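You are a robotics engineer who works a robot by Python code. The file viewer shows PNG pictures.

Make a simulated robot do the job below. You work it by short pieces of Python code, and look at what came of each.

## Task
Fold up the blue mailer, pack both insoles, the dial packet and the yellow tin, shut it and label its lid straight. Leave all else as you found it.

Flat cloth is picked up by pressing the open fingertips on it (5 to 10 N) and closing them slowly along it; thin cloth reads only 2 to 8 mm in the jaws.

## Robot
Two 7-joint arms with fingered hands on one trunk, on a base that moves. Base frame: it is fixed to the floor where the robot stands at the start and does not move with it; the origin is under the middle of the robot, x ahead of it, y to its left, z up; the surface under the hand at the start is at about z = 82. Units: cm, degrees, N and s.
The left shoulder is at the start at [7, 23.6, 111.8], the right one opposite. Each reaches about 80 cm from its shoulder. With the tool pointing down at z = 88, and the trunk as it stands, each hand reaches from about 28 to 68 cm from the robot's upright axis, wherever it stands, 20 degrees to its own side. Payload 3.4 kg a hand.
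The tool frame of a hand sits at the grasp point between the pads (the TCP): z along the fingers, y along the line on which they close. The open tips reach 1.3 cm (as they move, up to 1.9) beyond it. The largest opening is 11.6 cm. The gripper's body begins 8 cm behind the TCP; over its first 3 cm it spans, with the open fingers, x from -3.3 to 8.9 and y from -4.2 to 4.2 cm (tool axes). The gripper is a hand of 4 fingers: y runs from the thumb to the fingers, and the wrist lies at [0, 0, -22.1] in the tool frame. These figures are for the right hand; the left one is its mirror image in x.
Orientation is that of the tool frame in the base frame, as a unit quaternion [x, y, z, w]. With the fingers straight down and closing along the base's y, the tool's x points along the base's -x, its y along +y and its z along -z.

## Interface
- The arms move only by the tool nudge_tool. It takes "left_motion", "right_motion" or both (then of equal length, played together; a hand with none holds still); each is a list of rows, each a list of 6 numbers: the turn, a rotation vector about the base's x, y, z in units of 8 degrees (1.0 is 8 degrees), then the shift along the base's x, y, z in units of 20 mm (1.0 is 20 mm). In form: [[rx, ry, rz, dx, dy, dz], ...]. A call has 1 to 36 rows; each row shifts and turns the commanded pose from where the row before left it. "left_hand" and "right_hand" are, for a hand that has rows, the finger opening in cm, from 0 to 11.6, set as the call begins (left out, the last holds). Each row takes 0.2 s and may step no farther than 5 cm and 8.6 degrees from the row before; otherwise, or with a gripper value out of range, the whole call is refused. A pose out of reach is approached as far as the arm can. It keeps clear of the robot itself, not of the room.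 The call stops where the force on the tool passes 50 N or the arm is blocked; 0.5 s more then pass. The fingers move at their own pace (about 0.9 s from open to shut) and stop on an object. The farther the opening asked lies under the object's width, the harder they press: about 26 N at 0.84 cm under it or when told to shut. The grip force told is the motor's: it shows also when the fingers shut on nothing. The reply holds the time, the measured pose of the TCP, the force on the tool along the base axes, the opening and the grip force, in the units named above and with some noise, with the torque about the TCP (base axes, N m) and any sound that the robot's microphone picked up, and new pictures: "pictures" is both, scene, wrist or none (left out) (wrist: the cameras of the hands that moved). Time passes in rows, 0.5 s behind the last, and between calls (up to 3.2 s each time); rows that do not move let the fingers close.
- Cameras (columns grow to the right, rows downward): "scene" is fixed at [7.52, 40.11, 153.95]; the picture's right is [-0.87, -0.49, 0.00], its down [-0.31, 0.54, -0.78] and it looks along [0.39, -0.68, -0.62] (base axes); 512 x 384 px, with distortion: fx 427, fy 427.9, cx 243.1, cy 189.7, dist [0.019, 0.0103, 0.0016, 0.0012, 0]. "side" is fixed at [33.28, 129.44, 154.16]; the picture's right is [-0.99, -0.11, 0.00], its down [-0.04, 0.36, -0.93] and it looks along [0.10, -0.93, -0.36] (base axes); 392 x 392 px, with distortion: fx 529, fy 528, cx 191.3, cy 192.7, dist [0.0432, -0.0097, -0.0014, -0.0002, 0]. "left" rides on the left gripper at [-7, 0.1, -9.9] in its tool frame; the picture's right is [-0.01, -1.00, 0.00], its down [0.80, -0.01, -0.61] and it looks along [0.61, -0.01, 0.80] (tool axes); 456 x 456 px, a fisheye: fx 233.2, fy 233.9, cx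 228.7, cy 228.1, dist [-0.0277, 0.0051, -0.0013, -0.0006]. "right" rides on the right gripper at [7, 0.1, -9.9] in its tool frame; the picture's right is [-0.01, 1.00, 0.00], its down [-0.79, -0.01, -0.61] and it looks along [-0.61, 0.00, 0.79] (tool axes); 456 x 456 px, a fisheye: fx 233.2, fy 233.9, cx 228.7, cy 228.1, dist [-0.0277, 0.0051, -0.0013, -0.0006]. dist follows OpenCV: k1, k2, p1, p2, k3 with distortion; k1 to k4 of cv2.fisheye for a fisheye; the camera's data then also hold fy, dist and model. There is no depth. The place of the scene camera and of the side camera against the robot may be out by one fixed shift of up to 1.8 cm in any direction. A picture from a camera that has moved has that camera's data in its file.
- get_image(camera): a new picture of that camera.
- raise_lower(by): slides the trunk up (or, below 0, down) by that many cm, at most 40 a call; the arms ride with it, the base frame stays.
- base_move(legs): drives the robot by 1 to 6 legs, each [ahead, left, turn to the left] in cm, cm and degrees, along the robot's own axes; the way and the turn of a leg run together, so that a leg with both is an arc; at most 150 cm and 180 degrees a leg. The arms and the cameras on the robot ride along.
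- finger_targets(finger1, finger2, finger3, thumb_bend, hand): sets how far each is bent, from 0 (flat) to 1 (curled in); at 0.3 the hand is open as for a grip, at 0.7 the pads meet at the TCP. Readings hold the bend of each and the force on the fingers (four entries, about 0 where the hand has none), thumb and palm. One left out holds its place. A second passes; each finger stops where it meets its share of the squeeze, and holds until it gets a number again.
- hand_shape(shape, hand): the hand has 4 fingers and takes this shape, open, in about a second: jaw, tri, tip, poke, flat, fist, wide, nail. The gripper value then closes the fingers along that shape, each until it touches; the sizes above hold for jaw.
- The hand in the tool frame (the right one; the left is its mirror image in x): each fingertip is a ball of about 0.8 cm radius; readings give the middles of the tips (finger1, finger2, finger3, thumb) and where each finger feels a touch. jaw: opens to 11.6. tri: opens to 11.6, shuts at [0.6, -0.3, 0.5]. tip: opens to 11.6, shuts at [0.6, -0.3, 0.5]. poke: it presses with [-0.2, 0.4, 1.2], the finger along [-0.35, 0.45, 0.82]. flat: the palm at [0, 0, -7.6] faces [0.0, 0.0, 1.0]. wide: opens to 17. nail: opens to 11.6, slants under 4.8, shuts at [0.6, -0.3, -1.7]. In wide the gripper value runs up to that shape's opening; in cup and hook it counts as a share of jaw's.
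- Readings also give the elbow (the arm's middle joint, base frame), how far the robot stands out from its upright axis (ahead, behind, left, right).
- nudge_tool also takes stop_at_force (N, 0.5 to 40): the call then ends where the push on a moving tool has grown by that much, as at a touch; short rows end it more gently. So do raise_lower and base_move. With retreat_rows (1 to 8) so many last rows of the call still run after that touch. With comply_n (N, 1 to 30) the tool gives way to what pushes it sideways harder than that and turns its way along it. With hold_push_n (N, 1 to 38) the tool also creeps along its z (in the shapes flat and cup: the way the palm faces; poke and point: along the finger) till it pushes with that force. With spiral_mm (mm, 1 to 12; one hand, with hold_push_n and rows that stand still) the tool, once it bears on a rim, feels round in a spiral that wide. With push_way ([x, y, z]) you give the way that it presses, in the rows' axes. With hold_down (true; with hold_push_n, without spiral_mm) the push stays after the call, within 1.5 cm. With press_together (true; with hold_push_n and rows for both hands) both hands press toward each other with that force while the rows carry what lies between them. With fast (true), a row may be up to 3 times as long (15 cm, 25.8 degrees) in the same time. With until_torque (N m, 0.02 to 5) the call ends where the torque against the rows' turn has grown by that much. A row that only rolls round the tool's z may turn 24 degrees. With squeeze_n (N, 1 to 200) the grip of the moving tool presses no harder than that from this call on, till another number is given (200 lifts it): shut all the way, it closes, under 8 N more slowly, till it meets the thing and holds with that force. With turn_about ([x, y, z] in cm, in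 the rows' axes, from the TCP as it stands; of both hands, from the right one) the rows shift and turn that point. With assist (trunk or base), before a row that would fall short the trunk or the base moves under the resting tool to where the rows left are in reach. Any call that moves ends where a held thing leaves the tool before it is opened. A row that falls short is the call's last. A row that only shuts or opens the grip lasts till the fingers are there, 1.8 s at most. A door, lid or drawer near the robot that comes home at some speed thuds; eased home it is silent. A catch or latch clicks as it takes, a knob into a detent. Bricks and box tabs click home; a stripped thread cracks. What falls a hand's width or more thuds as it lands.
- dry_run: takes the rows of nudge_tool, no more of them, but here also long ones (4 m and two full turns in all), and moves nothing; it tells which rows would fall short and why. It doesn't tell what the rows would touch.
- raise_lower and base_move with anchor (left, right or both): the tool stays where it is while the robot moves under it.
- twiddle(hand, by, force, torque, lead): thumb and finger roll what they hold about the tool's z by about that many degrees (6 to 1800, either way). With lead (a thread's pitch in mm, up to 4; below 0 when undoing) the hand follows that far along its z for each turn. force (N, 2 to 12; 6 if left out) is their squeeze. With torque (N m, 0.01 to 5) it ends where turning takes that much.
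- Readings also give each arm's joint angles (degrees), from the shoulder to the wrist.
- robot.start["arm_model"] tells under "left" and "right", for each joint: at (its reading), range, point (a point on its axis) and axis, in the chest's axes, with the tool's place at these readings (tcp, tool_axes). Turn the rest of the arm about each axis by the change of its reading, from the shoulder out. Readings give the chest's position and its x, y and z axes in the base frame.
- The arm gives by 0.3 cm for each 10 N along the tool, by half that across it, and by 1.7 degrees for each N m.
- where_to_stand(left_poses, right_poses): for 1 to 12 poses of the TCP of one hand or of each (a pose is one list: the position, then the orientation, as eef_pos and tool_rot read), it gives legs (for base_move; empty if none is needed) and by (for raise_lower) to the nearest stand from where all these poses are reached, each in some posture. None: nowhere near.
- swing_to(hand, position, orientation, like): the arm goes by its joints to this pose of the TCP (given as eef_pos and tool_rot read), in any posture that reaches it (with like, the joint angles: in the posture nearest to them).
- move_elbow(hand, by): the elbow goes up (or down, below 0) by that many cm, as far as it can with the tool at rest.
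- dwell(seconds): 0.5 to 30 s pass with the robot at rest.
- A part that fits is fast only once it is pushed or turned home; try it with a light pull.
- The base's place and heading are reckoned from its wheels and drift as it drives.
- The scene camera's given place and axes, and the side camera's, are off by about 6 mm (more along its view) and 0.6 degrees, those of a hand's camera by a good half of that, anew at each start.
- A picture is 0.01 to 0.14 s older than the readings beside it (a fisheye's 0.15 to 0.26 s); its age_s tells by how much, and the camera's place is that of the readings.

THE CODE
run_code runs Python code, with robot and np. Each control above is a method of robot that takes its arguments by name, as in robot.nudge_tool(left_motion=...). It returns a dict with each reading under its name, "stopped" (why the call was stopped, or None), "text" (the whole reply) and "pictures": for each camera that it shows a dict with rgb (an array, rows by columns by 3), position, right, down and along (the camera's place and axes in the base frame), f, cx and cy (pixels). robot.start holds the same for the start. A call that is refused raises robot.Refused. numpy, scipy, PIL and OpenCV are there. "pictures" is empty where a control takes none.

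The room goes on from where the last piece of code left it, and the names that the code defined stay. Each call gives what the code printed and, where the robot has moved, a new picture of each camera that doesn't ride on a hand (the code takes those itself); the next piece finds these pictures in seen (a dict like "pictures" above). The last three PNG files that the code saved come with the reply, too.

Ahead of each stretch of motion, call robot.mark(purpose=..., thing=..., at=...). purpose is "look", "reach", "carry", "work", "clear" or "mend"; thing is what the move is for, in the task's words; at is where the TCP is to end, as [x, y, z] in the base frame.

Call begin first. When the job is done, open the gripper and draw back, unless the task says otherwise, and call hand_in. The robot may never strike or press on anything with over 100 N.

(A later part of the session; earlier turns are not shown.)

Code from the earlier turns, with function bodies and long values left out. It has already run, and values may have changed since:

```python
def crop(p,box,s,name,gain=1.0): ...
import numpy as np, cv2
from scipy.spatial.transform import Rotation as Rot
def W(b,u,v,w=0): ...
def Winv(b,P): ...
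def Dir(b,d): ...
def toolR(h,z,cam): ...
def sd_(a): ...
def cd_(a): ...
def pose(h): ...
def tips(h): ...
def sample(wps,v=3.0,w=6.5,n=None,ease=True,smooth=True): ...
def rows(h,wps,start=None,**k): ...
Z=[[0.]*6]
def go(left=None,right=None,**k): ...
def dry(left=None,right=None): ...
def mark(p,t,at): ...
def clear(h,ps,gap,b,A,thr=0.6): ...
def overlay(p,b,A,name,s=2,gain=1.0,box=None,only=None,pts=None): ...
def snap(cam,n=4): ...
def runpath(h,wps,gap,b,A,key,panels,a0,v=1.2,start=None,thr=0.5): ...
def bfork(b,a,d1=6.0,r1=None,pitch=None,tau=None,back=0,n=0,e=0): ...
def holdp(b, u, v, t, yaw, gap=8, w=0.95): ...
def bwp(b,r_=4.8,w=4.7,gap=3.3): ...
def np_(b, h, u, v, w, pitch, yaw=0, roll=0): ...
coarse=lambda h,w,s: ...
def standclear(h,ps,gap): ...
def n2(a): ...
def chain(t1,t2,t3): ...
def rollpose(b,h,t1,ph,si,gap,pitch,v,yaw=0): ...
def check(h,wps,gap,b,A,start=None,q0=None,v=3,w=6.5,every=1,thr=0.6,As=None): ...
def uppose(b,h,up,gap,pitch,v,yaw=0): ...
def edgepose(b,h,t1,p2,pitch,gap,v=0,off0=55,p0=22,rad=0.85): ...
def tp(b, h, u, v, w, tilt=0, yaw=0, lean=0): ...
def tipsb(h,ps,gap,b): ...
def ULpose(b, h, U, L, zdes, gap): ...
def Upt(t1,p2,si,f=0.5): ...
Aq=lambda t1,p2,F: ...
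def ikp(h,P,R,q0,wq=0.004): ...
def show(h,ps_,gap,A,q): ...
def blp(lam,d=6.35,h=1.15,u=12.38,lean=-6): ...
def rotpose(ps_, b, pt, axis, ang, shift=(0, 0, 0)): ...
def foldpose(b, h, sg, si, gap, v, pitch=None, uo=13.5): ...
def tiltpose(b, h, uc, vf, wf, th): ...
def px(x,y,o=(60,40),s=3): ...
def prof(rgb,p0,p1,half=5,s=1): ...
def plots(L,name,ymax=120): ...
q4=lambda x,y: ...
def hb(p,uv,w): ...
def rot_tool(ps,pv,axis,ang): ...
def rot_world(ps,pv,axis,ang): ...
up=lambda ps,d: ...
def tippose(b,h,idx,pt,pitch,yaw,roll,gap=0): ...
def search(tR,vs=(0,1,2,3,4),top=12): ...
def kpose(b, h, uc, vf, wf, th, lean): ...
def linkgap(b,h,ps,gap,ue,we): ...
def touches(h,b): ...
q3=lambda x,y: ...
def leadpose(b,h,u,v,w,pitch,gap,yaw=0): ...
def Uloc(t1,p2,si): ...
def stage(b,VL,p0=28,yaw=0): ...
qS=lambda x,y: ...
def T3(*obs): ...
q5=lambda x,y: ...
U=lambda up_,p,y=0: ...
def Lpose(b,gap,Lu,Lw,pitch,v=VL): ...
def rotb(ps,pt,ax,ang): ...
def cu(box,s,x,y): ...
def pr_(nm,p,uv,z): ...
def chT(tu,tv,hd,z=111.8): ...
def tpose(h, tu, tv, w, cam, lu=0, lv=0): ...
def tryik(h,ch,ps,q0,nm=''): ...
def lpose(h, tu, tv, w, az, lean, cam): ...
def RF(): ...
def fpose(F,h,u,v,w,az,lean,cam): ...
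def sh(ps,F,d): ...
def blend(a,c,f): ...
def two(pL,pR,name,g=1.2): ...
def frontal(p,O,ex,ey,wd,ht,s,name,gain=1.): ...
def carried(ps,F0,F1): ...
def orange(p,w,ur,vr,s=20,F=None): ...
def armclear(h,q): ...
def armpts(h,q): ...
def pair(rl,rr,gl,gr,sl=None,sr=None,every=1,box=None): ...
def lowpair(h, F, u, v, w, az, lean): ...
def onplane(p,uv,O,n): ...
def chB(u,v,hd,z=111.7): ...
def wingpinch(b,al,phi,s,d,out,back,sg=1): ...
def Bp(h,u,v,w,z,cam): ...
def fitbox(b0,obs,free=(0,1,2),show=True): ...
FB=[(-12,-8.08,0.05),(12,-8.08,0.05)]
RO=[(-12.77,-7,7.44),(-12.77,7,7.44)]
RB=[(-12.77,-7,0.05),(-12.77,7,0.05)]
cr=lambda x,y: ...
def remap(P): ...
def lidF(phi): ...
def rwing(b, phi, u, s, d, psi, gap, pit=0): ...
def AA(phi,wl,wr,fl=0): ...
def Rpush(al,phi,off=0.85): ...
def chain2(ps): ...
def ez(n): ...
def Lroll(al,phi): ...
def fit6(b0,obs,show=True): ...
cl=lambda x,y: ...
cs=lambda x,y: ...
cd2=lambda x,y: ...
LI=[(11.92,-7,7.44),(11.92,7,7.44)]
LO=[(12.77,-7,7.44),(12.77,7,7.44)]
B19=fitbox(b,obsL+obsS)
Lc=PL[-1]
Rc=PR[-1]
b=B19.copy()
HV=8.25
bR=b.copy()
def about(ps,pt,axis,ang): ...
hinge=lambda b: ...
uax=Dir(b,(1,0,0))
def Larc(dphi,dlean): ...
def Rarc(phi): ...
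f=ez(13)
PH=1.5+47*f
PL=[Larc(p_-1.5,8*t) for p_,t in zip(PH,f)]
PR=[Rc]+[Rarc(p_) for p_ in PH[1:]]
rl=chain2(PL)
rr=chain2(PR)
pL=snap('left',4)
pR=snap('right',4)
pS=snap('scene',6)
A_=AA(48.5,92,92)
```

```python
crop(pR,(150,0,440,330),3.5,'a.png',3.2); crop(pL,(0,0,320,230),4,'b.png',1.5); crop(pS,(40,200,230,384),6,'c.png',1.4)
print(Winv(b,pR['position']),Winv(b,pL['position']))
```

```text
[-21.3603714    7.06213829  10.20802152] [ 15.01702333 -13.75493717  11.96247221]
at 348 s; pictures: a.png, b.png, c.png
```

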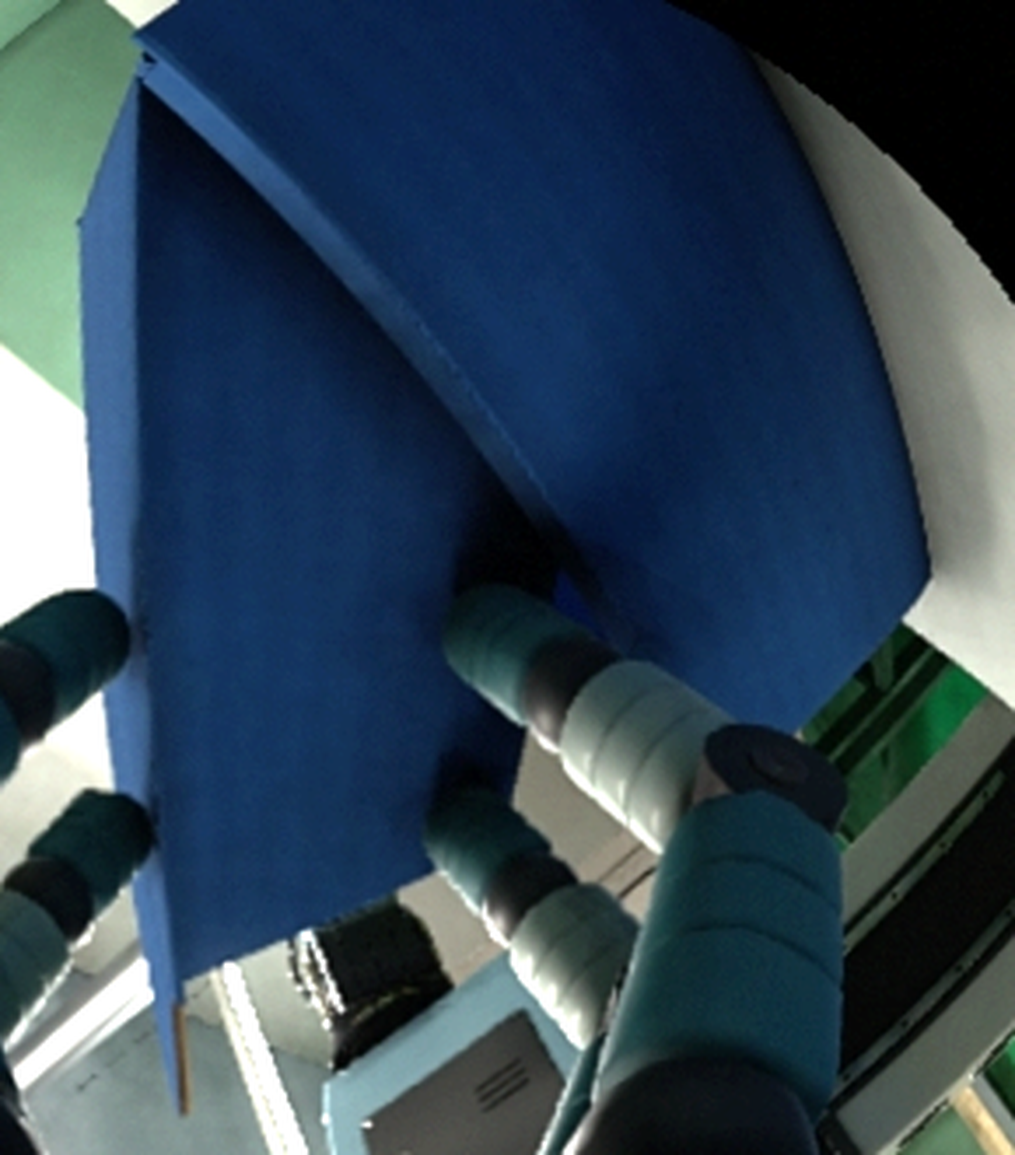

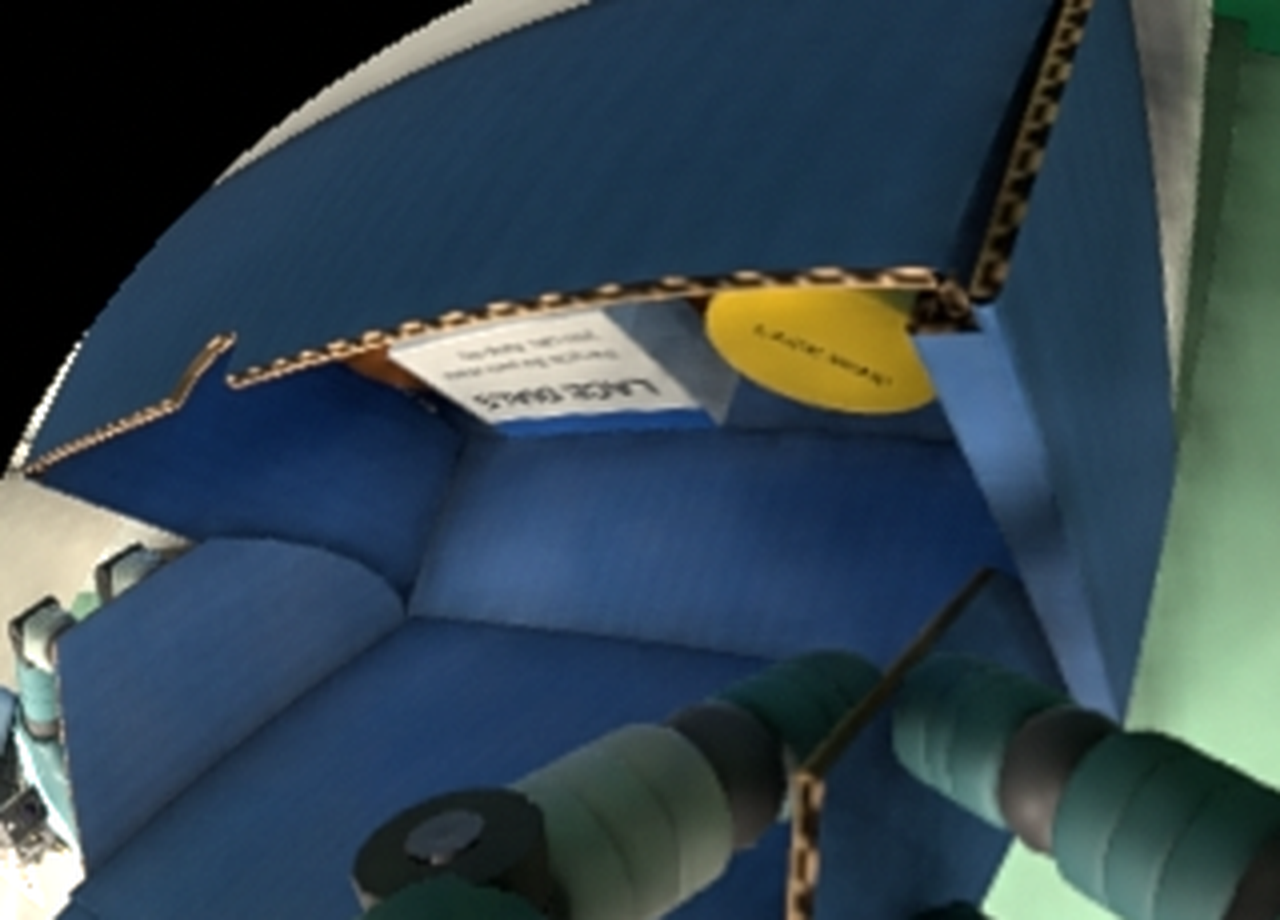

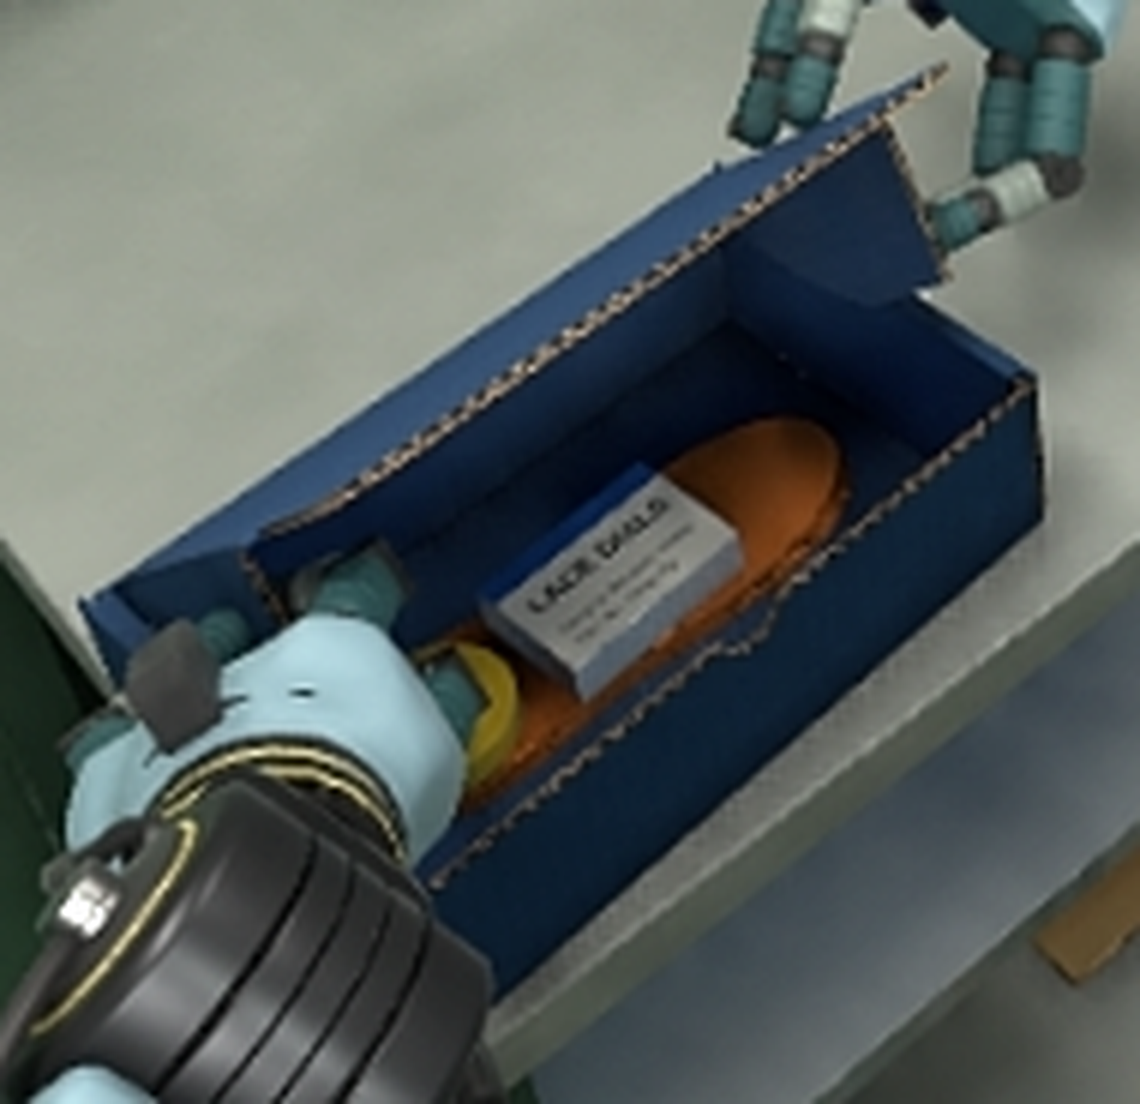

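```python
cr=lambda x,y:(pR,cu((150,0),3.5,x,y)); cl=lambda x,y:(pL,cu((0,0),4,x,y)); cs=lambda x,y:(pS,cu((40,200),6,x,y))
RI=[(-11.92,-7,7.44),(-11.92,7,7.44)]; LB_=[(12.77,-7,0.02),(12.77,7,0.02)]; HL_=[(-11,8.15,7.3),(11,8.15,7.3)]; FT2=[(-12,-8.05,7.25),(12,-8.05,7.25)]
obsR=[cr(*a)+(g,) for a,g in [((200,97),RO),((420,320),RO),((545,485),RO),((200,130),RI),((450,410),RI),((750,55),RB),((850,250),RB),((930,575),(-12.77,-8.05,0.02)),((800,730),[(-12.77,-8.05,0),(-12.77,-8.05,7)]),((135,40),(-12.77,8.0,7.44)),((80,220),(12.3,8.3,7.4))]]
obsL=[cl(*a)+(g,) for a,g in [((915,338),LI),((1000,540),LI),((1075,700),LI),((985,310),LO),((1118,715),LO),((40,465),FT2),((300,358),FT2),((600,297),FT2),((900,275),FT2),((250,162),FB),((400,80),FB),((580,3),FB),((465,425),(-11.95,7.87,0.22)),((600,635),HL_),((1135,20),LB_),((1172,430),(12.77,8.05,0.02)),((205,392),(0,-8.05,7.25))]]
bR=fitbox(b,obsR,(0,1,2,3)); bL=fitbox(b,obsL,(0,1,2,3)); fit6(b,obsL); fit6(b,obsR)
for c in (bR,bL): print(Winv(b,c[[0,1,3]]).round(2),round(c[2]-b[2],2))
print(Winv(bR,tips('right')).round(2),Winv(bL,tips('left')).round(2))
for a in [(140,300),(150,700),(178,985),(185,1112)]:
    X=Winv(bR,onplane(*cr(*a),W(bR,-11.55,0,0),Dir(bR,(1,0,0)))); print(X.round(2),'phi %.1f r %.2f'%(np.degrees(np.arctan2(8.25-X[1],X[2]-7.35)),np.hypot(8.25-X[1],X[2]-7.35)))
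for a in [(990,570),(805,775)]:
    print(Winv(bL,onplane(*cl(*a),W(bL,11.35,0,0),Dir(bL,(1,0,0)))).round(2))
for a in [(517,800),(527,730),(556,590),(430,872)]:
    X=Winv(bR,onplane(*cr(*a),W(bR,-11.5,0,0),Dir(bR,(1,0,0)))); H_,es,ed=lidF(47); print('wing edge',X.round(2),((X-H_)@es).round(2),((X-H_)@ed).round(2))
```

```text
[ 54.59   1.42 -11.63  82.1 ] res [-0.8  1.5  2.1 -2.1 -2.7  0.6  1.5  1.4  2.  -0.1 -0.1 -0.8 -0.5  0.3]
[ 54.6    0.87 -11.85  81.81] res [-1.3  1.4  0.1  0.4 -0.9  0.5 -0.6  0.3 -0.6  0.8  1.3  0.6  1.4  2.1
  0.2 -1.6  0.9  8.1  1.2 -0.6]
shift [-0.09  0.6  -0.27] rot about u,v,w [ 0.29 -0.41  0.77] corner z [np.float64(-0.31), np.float64(-0.4), np.float64(-0.13), np.float64(-0.22)] res [-1.   1.7  0.3  0.6 -0.8 -0.2 -1.   0.3 -0.3  0.8  1.3  0.6  0.7  2.3
  0.5 -2.6 -0.   7.   1.  -0.2]
shift [ 0.52  0.59 -0.1 ] rot about u,v,w [-1.04 -0.25  0.96] corner z [np.float64(-0.3), np.float64(-0.01), np.float64(-0.19), np.float64(0.1)] res [ 0.1  1.   0.6 -1.4 -3.8 -0.   0.4  2.2  0.  -0.2 -0.1  0.4 -0.3  0. ]
[0.54 0.48 0.04] 1.15
[ 0.01  0.61 -0.25] 0.93
[[-12.86  -1.09   9.04]
 [-12.71  -4.04  11.56]
 [-11.29  -0.05  16.04]
 [-11.36   2.76  13.54]] [[10.9  -4.26 10.76]
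 [11.02 -1.87 13.64]
 [12.23 -1.53 13.44]
 [12.21 -3.84 10.46]]
[-11.55   5.49   9.53] phi 51.6 r 3.52
[-11.55   1.43  13.47] phi 48.1 r 9.16
[-11.55  -3.11  17.65] phi 47.8 r 15.33
[-11.55  -6.31  20.89] phi 47.1 r 19.88
[11.35 -1.06  7.35]
[11.35 -5.57 11.46]
wing edge [-11.5   -5.18  10.62] 12.05 6.77
wing edge [-11.5   -3.98   9.65] 10.51 6.66
wing edge [-11.5   -2.09   7.79] 7.86 6.74
wing edge [-11.5   -5.12  12.77] 13.47 5.16
at 348 s; pictures: none, as the robot has not moved
```

```python
Rc=PR[-1]; Lc=PL[-1]
def lidc(bb,X,phi): H_,es,ed=lidF(phi); Y_=Winv(bb,X)-H_; return np.stack([Y_[...,0],Y_@es,Y_@ed],-1)
print(lidc(bR,tips('right'),48).round(2)); print('cmd-meas',Winv(bR,Rc[0])-Winv(bR,pose('right')[0]))
G=7.6; H_,es,ed=lidF(48)
def Rs(u,s,d): return rwing(bR,48.5,u,s,d,15,G,0)
w0=lidc(bR,Rc[0]+Rc[1]@np.array([1.9,G/2+0.8,0.48]),48); print('after opening',w0.round(2))
wr=[Rs(-13.2,9.6,6.5),Rs(-12.7,10.5,7.25),Rs(-11.7,10.5,7.4),Rs(-10.75,10.4,7.4)]
Pi,Ri=sample([Rc]+wr,n=5,ease=False)
for P_,R_ in zip(Pi,Ri.as_matrix()):
    T_=np.array([P_+R_@np.array([x,y*(G/2+0.8),0.48]) for x,y in ((1.9,1),(-1.9,1),(-1.9,-1),(1.9,-1))])
    print(lidc(bR,T_,48).round(1).tolist(),Winv(bR,T_[0]).round(2),clear('right',(P_,R_),G,bR,AA(48,92,88),0.5))
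fin=up(wr[-1],-0.42)
for be in (60,80,95,108,115): print(be,clear('right',fin,G,bR,AA(51.5,92,88,be),0.9))
```

```text
[[-12.86   8.07   5.  ]
 [-12.71  11.95   5.1 ]
 [-11.29  11.99  -0.9 ]
 [-11.36   8.23  -0.93]]
cmd-meas [ 0.06021901 -0.03999877 -0.04570571]
after opening [-13.05   8.12   6.61]
[[-13.0, 8.1, 6.6], [-13.0, 11.9, 6.6], [-10.7, 12.0, -2.3], [-10.8, 8.2, -2.3]] [-13.05  -2.21   7.87] ['wR:tip 0.38', 'oR:tip -0.32', 'sR:tip -0.32', 'iR:tip 0.27']
[[-13.2, 9.1, 6.4], [-13.1, 12.9, 6.5], [-10.8, 12.9, -2.4], [-10.8, 9.1, -2.5]] [-13.15  -2.79   8.62] ['oR:tip 0.37', 'sR:tip 0.37']
[[-13.1, 9.9, 6.9], [-13.1, 13.7, 6.9], [-10.8, 13.8, -2.0], [-10.8, 10.0, -2.0]] [-13.15  -3.68   8.86] []
[[-12.6, 10.4, 7.3], [-12.6, 14.2, 7.4], [-10.3, 14.3, -1.5], [-10.3, 10.5, -1.5]] [-12.64  -4.43   8.88] ['wR:tip 0.39']
[[-11.7, 10.4, 7.5], [-11.7, 14.2, 7.5], [-9.3, 14.3, -1.4], [-9.3, 10.5, -1.4]] [-11.7   -4.52   8.77] ['lid:tip 0.46', 'wR:tip 0.15', 'oR:dist 0.41', 'sR:dist 0.40', 'iR:tip 0.44']
[[-10.7, 10.3, 7.5], [-10.8, 14.1, 7.5], [-8.4, 14.2, -1.4], [-8.4, 10.4, -1.4]] [-10.75  -4.44   8.7 ] ['lid:tip 0.46', 'wR:dist 0.14', 'oR:dist 0.34', 'sR:dist 0.31', 'iR:dist 0.35']
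60 ['eFR:dist 0.47', 'lid:tip 0.80', 'wR:dist -0.17', 'oR:dist -0.06', 'sR:dist -0.11', 'iR:dist -0.06']
80 ['eFR:dist 0.47', 'lid:tip 0.80', 'wR:dist -0.17', 'oR:dist -0.06', 'sR:dist -0.11', 'iR:dist -0.06']
95 ['eFR:dist 0.47', 'lid:tip 0.80', 'flap:tip 0.11', 'wR:dist -0.17', 'oR:dist -0.06', 'sR:dist -0.11', 'iR:dist -0.06']
108 ['eFR:dist 0.47', 'lid:tip 0.80', 'flap:tip 0.45', 'wR:dist -0.17', 'oR:dist -0.06', 'sR:dist -0.11', 'iR:dist -0.06']
115 ['eFR:dist 0.47', 'lid:tip 0.80', 'wR:dist -0.17', 'oR:dist -0.06', 'sR:dist -0.11', 'iR:dist -0.06']
at 348 s; pictures: none, as the robot has not moved
```

```python
def Rs(u,s,d): 
    ps=rwing(bR,48.5,u,s,d,15,G,0); tp_=ps[0]+ps[1]@np.array([1.9,G/2+0.8,0.48]); return about(ps,tp_,Dir(bR,(1,0,0)),-1.5)
w1=rwing(bR,48.5,-13.2,9.9,6.3,15,G,0)
wr=[w1,Rs(-12.7,10.55,7.3),Rs(-11.8,10.5,7.45),Rs(-11.05,10.4,7.45)]
rr=chain2([Rc]+wr); print(np.round(rr,2))
fin=up(wr[-1],-0.4)
for be in (85,90,95,100): print(be,clear('right',fin,G,bR,AA(52,92,88,be),0.9))
print(clear('right',fin,G,bR,AA(48,92,88,0),0.9))
mark('work','blue mailer',wr[-1][0])
r=go(None,rr,right_hand=G)
print(lidc(bR,tips('right'),48).round(2),Winv(bR,tips('right')).round(2))
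pR=snap('right',4); overlay(pR,bR,AA(48,92,88),'a.png',2.4,2.6)
```

```text
[[ 0.   -0.    0.14 -0.57  0.06  0.66]
 [-0.04 -0.18 -0.   -0.57  0.37 -0.14]
 [ 0.    0.    0.    0.06  0.45 -0.07]
 [ 0.    0.    0.    0.11  0.36 -0.03]]
85 ['eFR:dist 0.46', 'lid:tip 0.86', 'wR:dist -0.26', 'oR:dist -0.11', 'sR:dist -0.12', 'iR:dist -0.09']
90 ['eFR:dist 0.46', 'lid:tip 0.86', 'flap:tip 0.58', 'wR:dist -0.26', 'oR:dist -0.11', 'sR:dist -0.12', 'iR:dist -0.09']
95 ['eFR:dist 0.46', 'lid:tip 0.86', 'flap:tip 0.27', 'wR:dist -0.26', 'oR:dist -0.11', 'sR:dist -0.12', 'iR:dist -0.09']
100 ['eFR:dist 0.46', 'lid:tip 0.86', 'flap:tip 0.21', 'wR:dist -0.26', 'oR:dist -0.11', 'sR:dist -0.12', 'iR:dist -0.09']
['eFR:dist 0.46', 'lid:tip 0.01', 'flap:tip 0.66', 'wR:dist 0.46', 'oR:dist -0.11', 'sR:dist -0.12', 'iR:dist -0.09']
t 350.5 stopped: None
  | right joints allow a turn about the tool's z of: [260.0, -140.0]
  | stops so far: 1
  left P [53.95, 13.14, 94.1] F [0.1, -1.0, 2.6] T [0.1, 0.02, 0.0] gap 0.09 grip 7.1 ff [7.2, 8.6, 6.7, 0.0, 9.2, 0.1] q [62.7, 78.0, -74.9, 140.6, 33.9, -45.9, -17.0]
    left_touch [[-1.85, 0.25, 0.25], [1.91, 0.29, 0.31], [1.96, -0.18, 0.63], [-1.85, -0.18, 0.54]]
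  right P [49.51, -7.95, 95.43] F [-1.2, -0.1, -1.0] T [0.01, -0.05, -0.02] gap 7.44 grip 0.1 ff [0.5, 0.1, 0.1, 0.0, 0.0, 0.0] q [44.9, 38.3, -44.1, 83.7, -49.7, 74.1, -37.1]
    right_touch [[1.87, 4.04, -0.67], None, None, None]
[[-10.92  10.33   7.67]
 [-10.92  14.15   7.85]
 [ -8.65  14.4   -1.21]
 [ -8.69  10.82  -1.19]] [[-10.92  -4.56   8.56]
 [-10.92  -7.52  10.99]
 [ -8.65  -1.64  17.88]
 [ -8.69   1.01  15.47]]
at 351 s; pictures: scene, side, a.png
```

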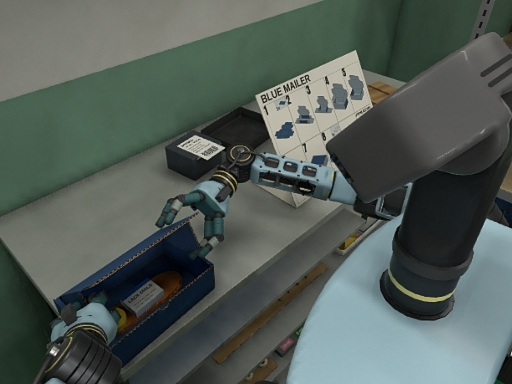

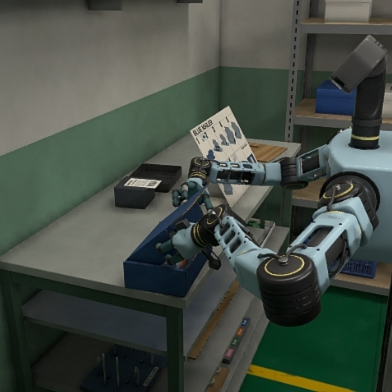

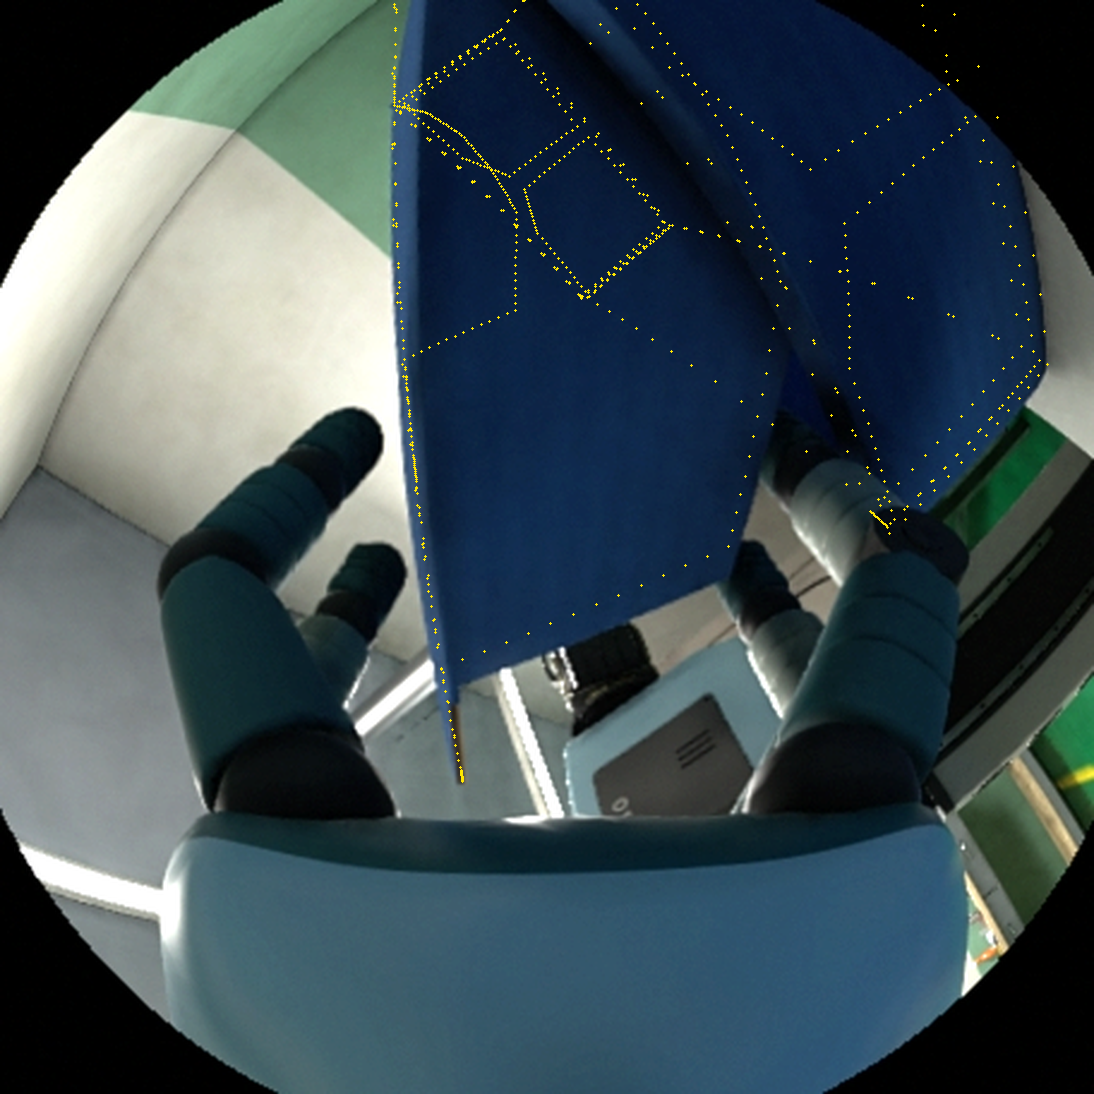

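```python
pR=snap('right',8); crop(pR,(150,0,456,330),3.5,'a.png',3.2); overlay(pR,bR,AA(48,92,88),'b.png',3.5,3.2,(150,0,456,330),only=['oR','sR','wR'])
pL=snap('left',4); overlay(pL,bL,AA(48,92,88),'c.png',2.4,1.3)
```

```text
at 351 s; pictures: a.png, b.png, c.png
```

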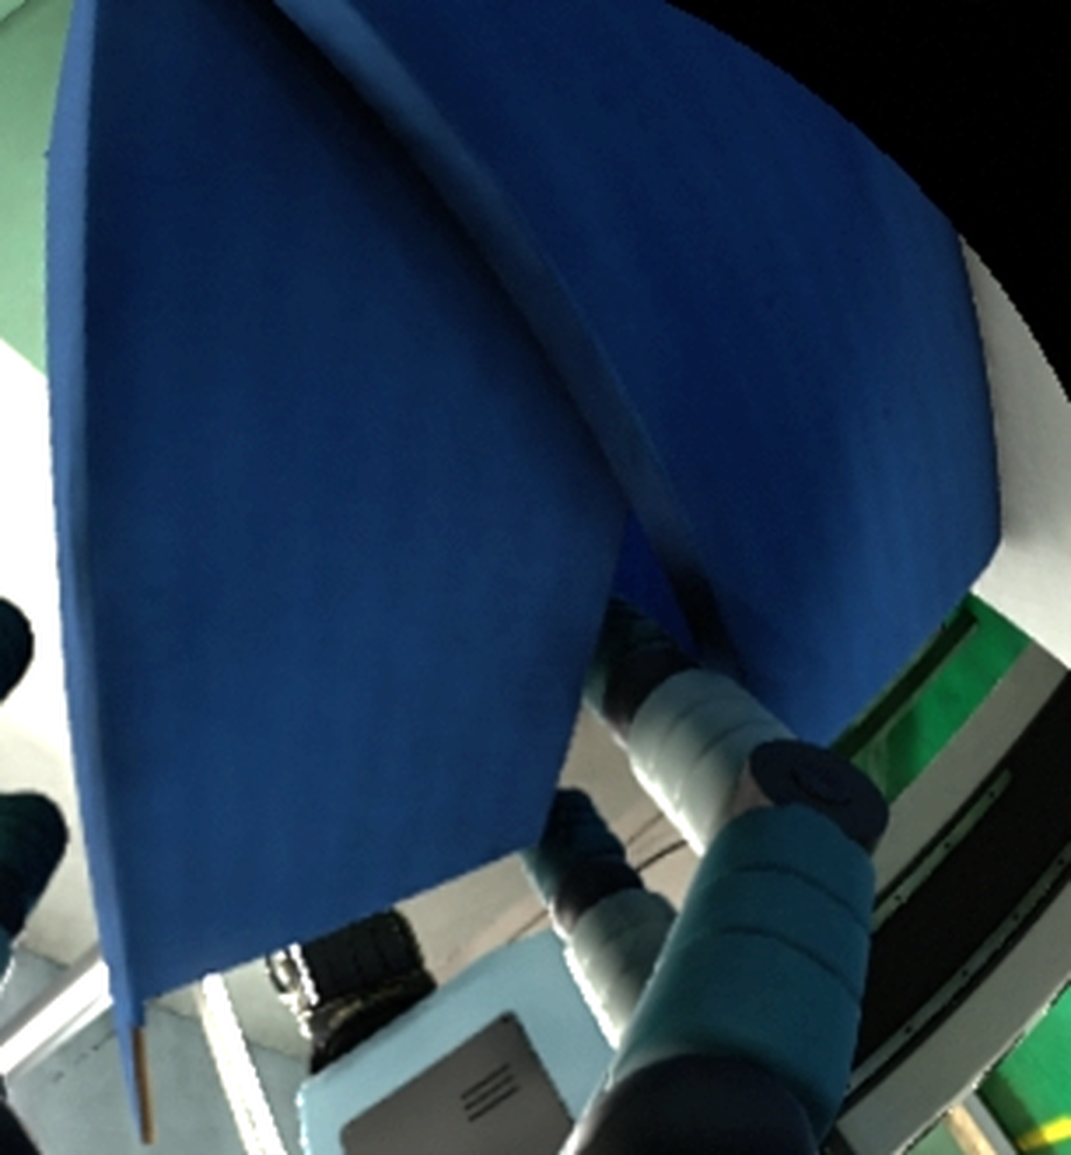

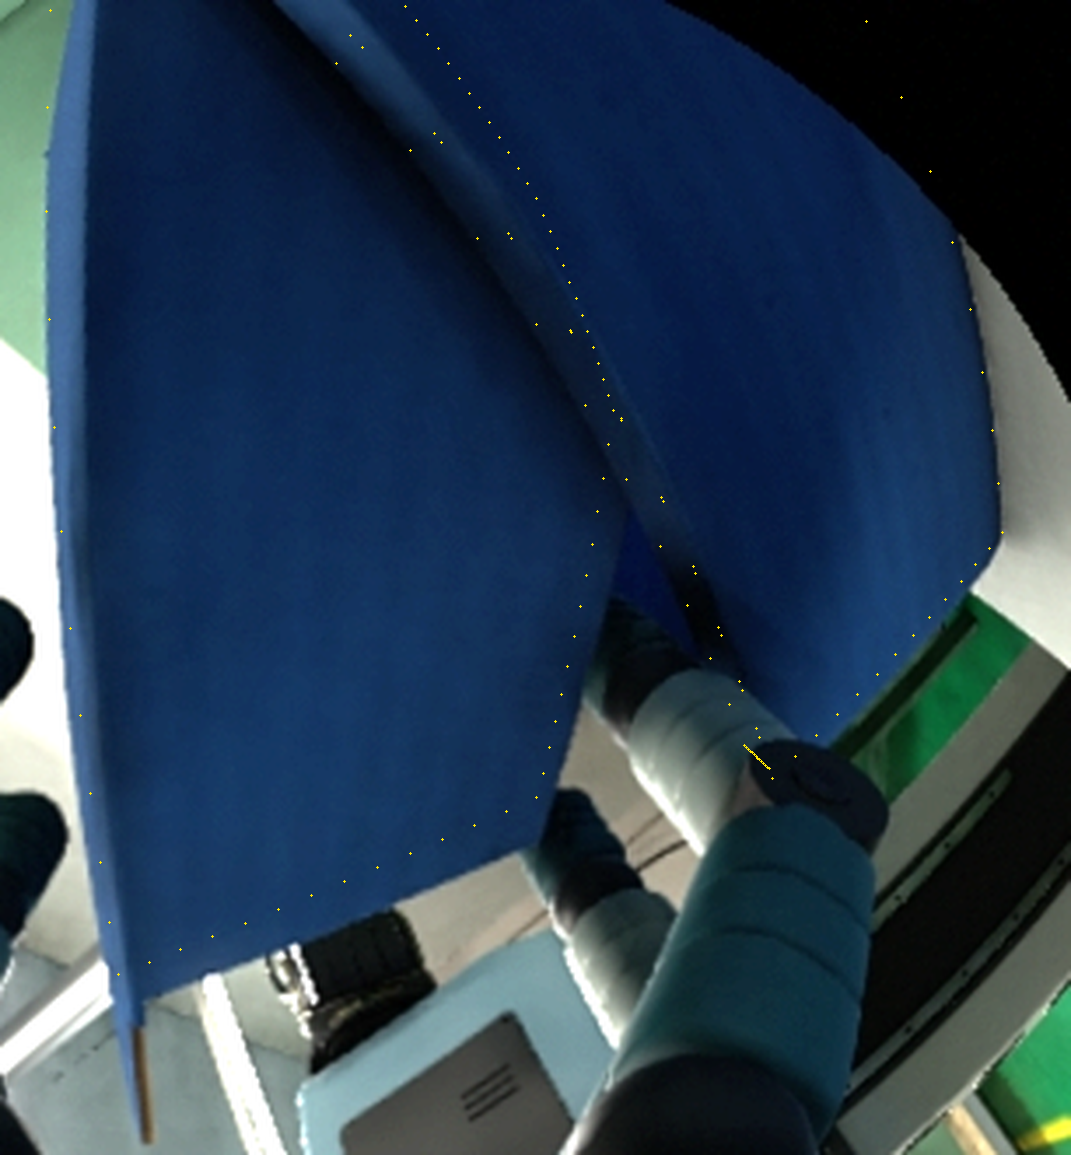

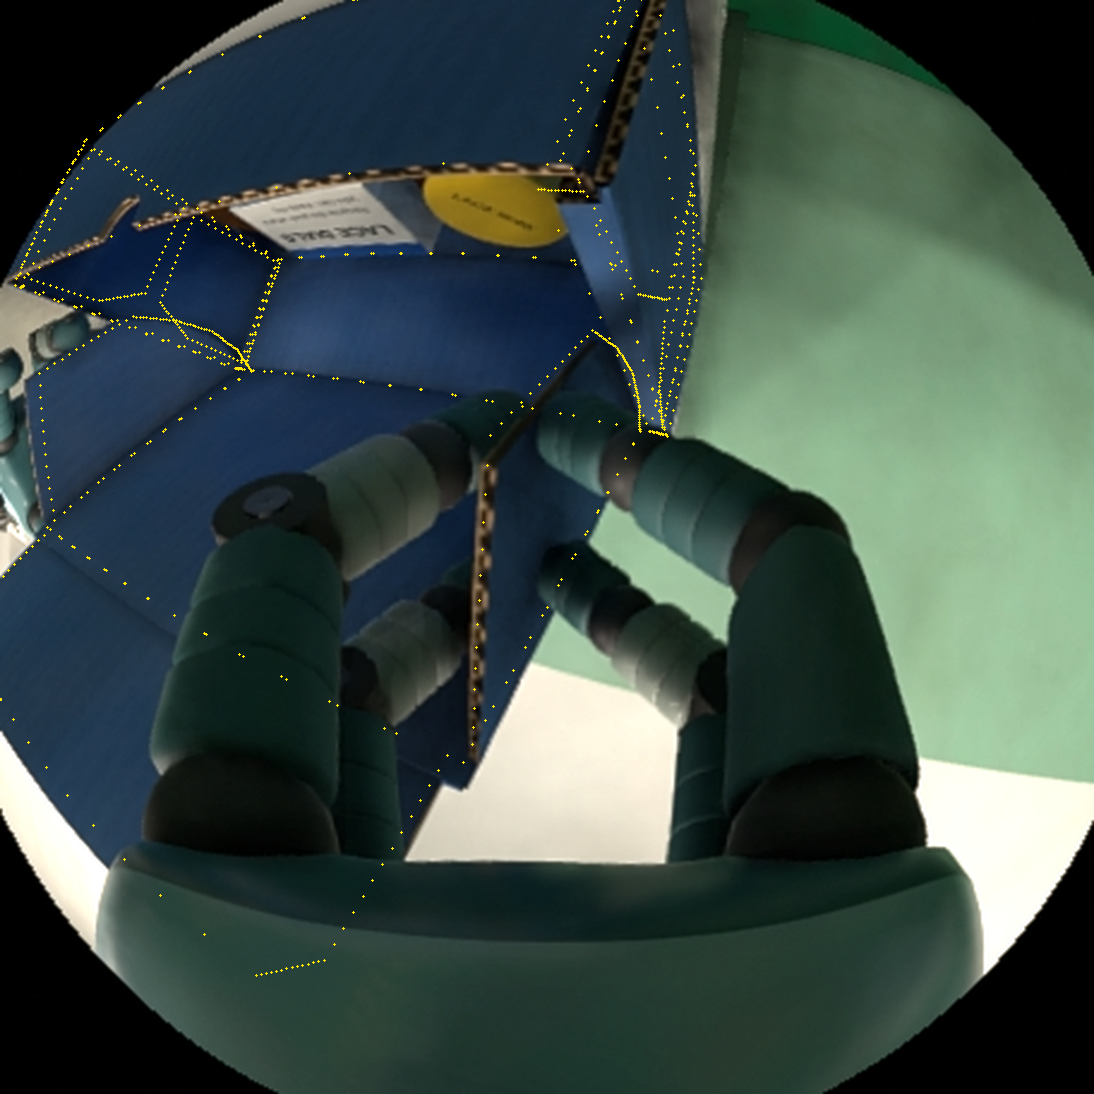

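```python
Rc=wr[-1]
r=go(None,Z*2,hold_push_n=6,push_way=[0,0,-1],hold_down=True)
print(lidc(bR,tips('right'),48).round(2),Winv(bR,tips('right')).round(2))
# left hand: let go, round the flap's corner, and come over the flap
SL=15.65
def flapF(phi,be):
    H_,es,ed=lidF(phi); C=H_+SL*es; return C,cd_(be)*es+sd_(be)*ed,sd_(be)*es-cd_(be)*ed
def Lflap(bb,pt,tilt,gap,u=-1.0):
    # left hand, camera to the left, closing along v; pt: the front tips' middle; wrist leaned to the front by tilt
    z=np.array([0,sd_(tilt),-cd_(tilt)]); yb=np.array([0,cd_(tilt),sd_(tilt)]); c=np.array([u,pt[1],pt[2]])+(gap/2+0.8)*yb-0.48*z
    return W(bb,*c),toolR('left',Dir(bb,z),Dir(bb,(1,0,0)))
GL=4.0
C,f_,n_=flapF(48,0); hF=Lflap(bL,C+4.3*f_+2.2*n_,-8,GL); print(Winv(bL,hF[0]))
H_,es,ed=lidF(48)
def Lout(ds,du,dl):
    ps=about(Lc,Lc[0]+0.48*Lc[1][:,2],Dir(bL,ed),-dl); return ps[0]+Dir(bL,ds*es+np.array([du,0,0])),ps[1]
for dl in (10,-10): print(dl,Winv(bL,Lout(0,0,dl)[0]-22*Lout(0,0,dl)[1][:,2]))
```

```text
t 351.4 stopped: None
  | right joints allow a turn about the tool's z of: [260.0, -140.0]
  | stops so far: 1
  left P [53.95, 13.13, 94.09] F [-0.1, 0.1, 2.3] T [0.09, 0.03, 0.0] gap 0.09 grip 8.1 ff [7.0, 8.6, 6.7, 0.0, 9.2, 0.1] q [62.7, 78.0, -74.9, 140.6, 33.9, -45.9, -17.0]
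    left_mean force [0.1, 0.16, 1.85]
    left_touch [[-1.87, 0.3, 0.21], [1.86, 0.28, 0.25], [1.98, -0.18, 0.59], [-1.8, -0.13, 0.51]]
  right P [49.58, -8.02, 95.01] F [-1.2, 0.1, -0.2] T [-0.02, 0.0, -0.01] gap 7.43 grip 0.1 ff [0.1, 0.0, 0.0, 0.0, 0.0, 0.0] q [44.7, 38.2, -44.1, 83.2, -49.8, 74.3, -37.5]
    right_mean force [0.17, 0.21, -0.5]
[[-10.97   9.99   7.93]
 [-10.97  13.81   8.11]
 [ -8.71  14.05  -0.95]
 [ -8.75  10.47  -0.94]] [[-10.97  -4.48   8.14]
 [-10.97  -7.43  10.57]
 [ -8.71  -1.56  17.46]
 [ -8.75   1.09  15.05]]
[-1.         -2.26409825 22.4197182 ]
10 [ 16.10912186 -20.14357022  25.21283139]
-10 [ 23.3357602  -18.00165987  23.28424665]
at 351 s; pictures: scene, side
```

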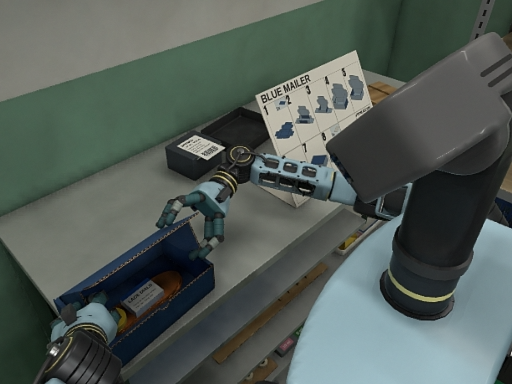

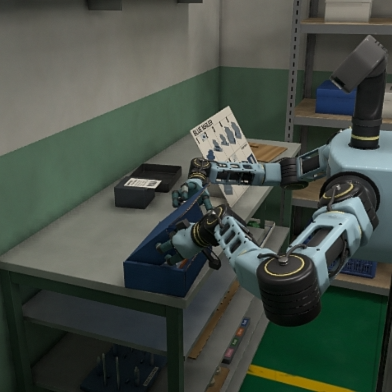

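```python
g=robot.get_image(camera='right'); print(g['text'])
def Lout(ds,du,dl):
    ps=about(Lc,Lc[0]+0.48*Lc[1][:,2],Dir(bL,ed),dl); return ps[0]+Dir(bL,ds*es+np.array([du,0,0])),ps[1]
o1=Lout(2.3,0.2,9); o2=Lout(4.8,1.2,19); o3=Lout(6.0,4.0,24)
wl=[o1,o2,o3,(W(bL,16.5,-6.5,20),blend(o3,hF,0.28)),(W(bL,12,-5,25),blend(o3,hF,0.6)),(W(bL,3,-3,25),blend(o3,hF,0.92)),hF]
rl=Z+rows('left',wl,start=Lc,v=3,w=7.5); print(len(rl))
pair(rl,Z,GL,7.5,sl=Lc,box=(bL,AA(48,88,88),1.2)); d=dry(rl,None)
```

```text
taken
19
l [11.7 -3.  12.2] e0.0 st52.6 q[ 63  77 -75 140  34 -46 -17] ['lid:tip 1.08', 'flap:prox 1.18']r [-9.7 -3.1 13.2] e0.0 st7.9 q[ 45  38 -44  82 -50  75 -38] ['eFR:dist 0.71', 'lid:tip 0.07', 'flap:tip 0.55', 'wR:dist 0.32', 'oR:dist 0.11', 'sR:dist 0.11', 'iR:dist 0.13'] mut 15.1
l [11.8 -3.7 12.8] e0.0 st53.2 q[ 63  80 -75 140  38 -40 -20] ['lid:tip 1.08', 'flap:dist 1.18']r [-9.7 -3.1 13.2] e0.0 st7.9 q[ 45  38 -44  82 -50  75 -38] ['eFR:dist 0.71', 'lid:tip 0.07', 'flap:tip 0.55', 'wR:dist 0.32', 'oR:dist 0.11', 'sR:dist 0.11', 'iR:dist 0.13'] mut 15.7
l [12.1 -5.  14.1] e0.0 st53.9 q[ 63  87 -75 140  50 -28 -30] ['lid:tip 1.09', 'flap:tip 1.08']r [-9.7 -3.1 13.2] e0.0 st7.9 q[ 45  38 -44  82 -50  75 -38] ['eFR:dist 0.71', 'lid:tip 0.07', 'flap:tip 0.55', 'wR:dist 0.32', 'oR:dist 0.11', 'sR:dist 0.11', 'iR:dist 0.13'] mut 16.4
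l [13.  -6.4 15.3] e0.0 st55.1 q[ 63  94 -75 139  79 -18 -58] ['flap:tip 1.09']r [-9.7 -3.1 13.2] e0.0 st7.9 q[ 45  38 -44  82 -50  75 -38] ['eFR:dist 0.71', 'lid:tip 0.07', 'flap:tip 0.55', 'wR:dist 0.32', 'oR:dist 0.11', 'sR:dist 0.11', 'iR:dist 0.13'] mut 17.6
l [15.6 -7.3 16. ] e0.0 st58.1 q[  75   99  -87  136  121  -19 -101] []r [-9.7 -3.1 13.2] e0.0 st7.9 q[ 45  38 -44  82 -50  75 -38] ['eFR:dist 0.71', 'lid:tip 0.07', 'flap:tip 0.55', 'wR:dist 0.32', 'oR:dist 0.11', 'sR:dist 0.11', 'iR:dist 0.13'] mut 20.6
l [16.1 -7.3 16.8] e0.0 st58.8 q[  78   98  -85  132  125  -28 -105] []r [-9.7 -3.1 13.2] e0.0 st7.9 q[ 45  38 -44  82 -50  75 -38] ['eFR:dist 0.71', 'lid:tip 0.07', 'flap:tip 0.55', 'wR:dist 0.32', 'oR:dist 0.11', 'sR:dist 0.11', 'iR:dist 0.13'] mut 21.0
l [16.3 -7.  18. ] e0.0 st58.9 q[  80   95  -81  129  123  -39 -104] []r [-9.7 -3.1 13.2] e0.0 st7.9 q[ 45  38 -44  82 -50  75 -38] ['eFR:dist 0.71', 'lid:tip 0.07', 'flap:tip 0.55', 'wR:dist 0.32', 'oR:dist 0.11', 'sR:dist 0.11', 'iR:dist 0.13'] mut 21.1
l [16.5 -6.7 19.2] e0.0 st59.0 q[  83   90  -78  124  122  -49 -104] []r [-9.7 -3.1 13.2] e0.0 st7.9 q[ 45  38 -44  82 -50  75 -38] ['eFR:dist 0.71', 'lid:tip 0.07', 'flap:tip 0.55', 'wR:dist 0.32', 'oR:dist 0.11', 'sR:dist 0.11', 'iR:dist 0.13'] mut 21.2
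l [16.5 -6.4 20.4] e0.0 st59.1 q[  86   85  -76  120  121  -59 -104] []r [-9.7 -3.1 13.2] e0.0 st7.9 q[ 45  38 -44  82 -50  75 -38] ['eFR:dist 0.71', 'lid:tip 0.07', 'flap:tip 0.55', 'wR:dist 0.32', 'oR:dist 0.11', 'sR:dist 0.11', 'iR:dist 0.13'] mut 21.3
l [15.8 -6.1 22. ] e0.0 st58.5 q[  90   79  -75  116  120  -68 -104] []r [-9.7 -3.1 13.2] e0.0 st7.9 q[ 45  38 -44  82 -50  75 -38] ['eFR:dist 0.71', 'lid:tip 0.07', 'flap:tip 0.55', 'wR:dist 0.32', 'oR:dist 0.11', 'sR:dist 0.11', 'iR:dist 0.13'] mut 20.9
l [14.6 -5.7 23.5] e0.0 st57.5 q[  94   71  -74  111  118  -76 -103] []r [-9.7 -3.1 13.2] e0.0 st7.9 q[ 45  38 -44  82 -50  75 -38] ['eFR:dist 0.71', 'lid:tip 0.07', 'flap:tip 0.55', 'wR:dist 0.32', 'oR:dist 0.11', 'sR:dist 0.11', 'iR:dist 0.13'] mut 20.1
l [13.1 -5.3 24.7] e0.0 st56.2 q[  97   63  -75  106  117  -83 -104] []r [-9.7 -3.1 13.2] e0.0 st7.9 q[ 45  38 -44  82 -50  75 -38] ['eFR:dist 0.71', 'lid:tip 0.07', 'flap:tip 0.55', 'wR:dist 0.32', 'oR:dist 0.11', 'sR:dist 0.11', 'iR:dist 0.13'] mut 19.1
l [11.6 -4.9 25. ] e0.0 st54.7 q[  99   56  -76  101  116  -89 -105] []r [-9.7 -3.1 13.2] e0.0 st7.9 q[ 45  38 -44  82 -50  75 -38] ['eFR:dist 0.71', 'lid:tip 0.07', 'flap:tip 0.55', 'wR:dist 0.32', 'oR:dist 0.11', 'sR:dist 0.11', 'iR:dist 0.13'] mut 17.8
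l [ 9.6 -4.4 25. ] e0.0 st52.8 q[ 101   48  -78   96  114  -93 -107] []r [-9.7 -3.1 13.2] e0.0 st7.9 q[ 45  38 -44  82 -50  75 -38] ['eFR:dist 0.71', 'lid:tip 0.07', 'flap:tip 0.55', 'wR:dist 0.32', 'oR:dist 0.11', 'sR:dist 0.11', 'iR:dist 0.13'] mut 16.0
l [ 7.3 -3.9 25. ] e0.0 st50.6 q[ 103   40  -79   90  113  -98 -110] []r [-9.7 -3.1 13.2] e0.0 st7.9 q[ 45  38 -44  82 -50  75 -38] ['eFR:dist 0.71', 'lid:tip 0.07', 'flap:tip 0.55', 'wR:dist 0.32', 'oR:dist 0.11', 'sR:dist 0.11', 'iR:dist 0.13'] mut 14.0
l [ 4.9 -3.4 25. ] e0.0 st48.4 q[ 105   31  -81   82  112 -102 -113] []r [-9.7 -3.1 13.2] e0.0 st7.9 q[ 45  38 -44  82 -50  75 -38] ['eFR:dist 0.71', 'lid:tip 0.07', 'flap:tip 0.55', 'wR:dist 0.32', 'oR:dist 0.11', 'sR:dist 0.11', 'iR:dist 0.13'] mut 11.8
l [ 2.5 -2.9 24.9] e0.0 st45.3 q[ 106   22  -83   74  110 -106 -117] []r [-9.7 -3.1 13.2] e0.0 st7.9 q[ 45  38 -44  82 -50  75 -38] ['eFR:dist 0.71', 'lid:tip 0.07', 'flap:tip 0.55', 'wR:dist 0.32', 'oR:dist 0.11', 'sR:dist 0.11', 'iR:dist 0.13'] mut 9.6
l [ 0.1 -2.5 23.4] e0.0 st42.0 q[ 106   15  -85   69  109 -106 -120] []r [-9.7 -3.1 13.2] e0.0 st7.9 q[ 45  38 -44  82 -50  75 -38] ['eFR:dist 0.71', 'lid:tip 0.07', 'flap:tip 0.55', 'wR:dist 0.32', 'oR:dist 0.11', 'sR:dist 0.11', 'iR:dist 0.13'] mut 6.7
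l [-1.  -2.3 22.4] e0.0 st40.5 q[ 105   12  -86   66  108 -106 -122] []r [-9.7 -3.1 13.2] e0.0 st7.9 q[ 45  38 -44  82 -50  75 -38] ['eFR:dist 0.71', 'lid:tip 0.07', 'flap:tip 0.55', 'wR:dist 0.32', 'oR:dist 0.11', 'sR:dist 0.11', 'iR:dist 0.13'] mut 5.2
dry [19] every row is in reach
left fingertips at the last pose, as now bent (base frame): [[51.7, 2.5, 103.9], [50.9, -1.2, 103.8], [52.4, -1.5, 103.7], [53.1, 2.1, 103.7]]
at 351 s; pictures: scene, side
```

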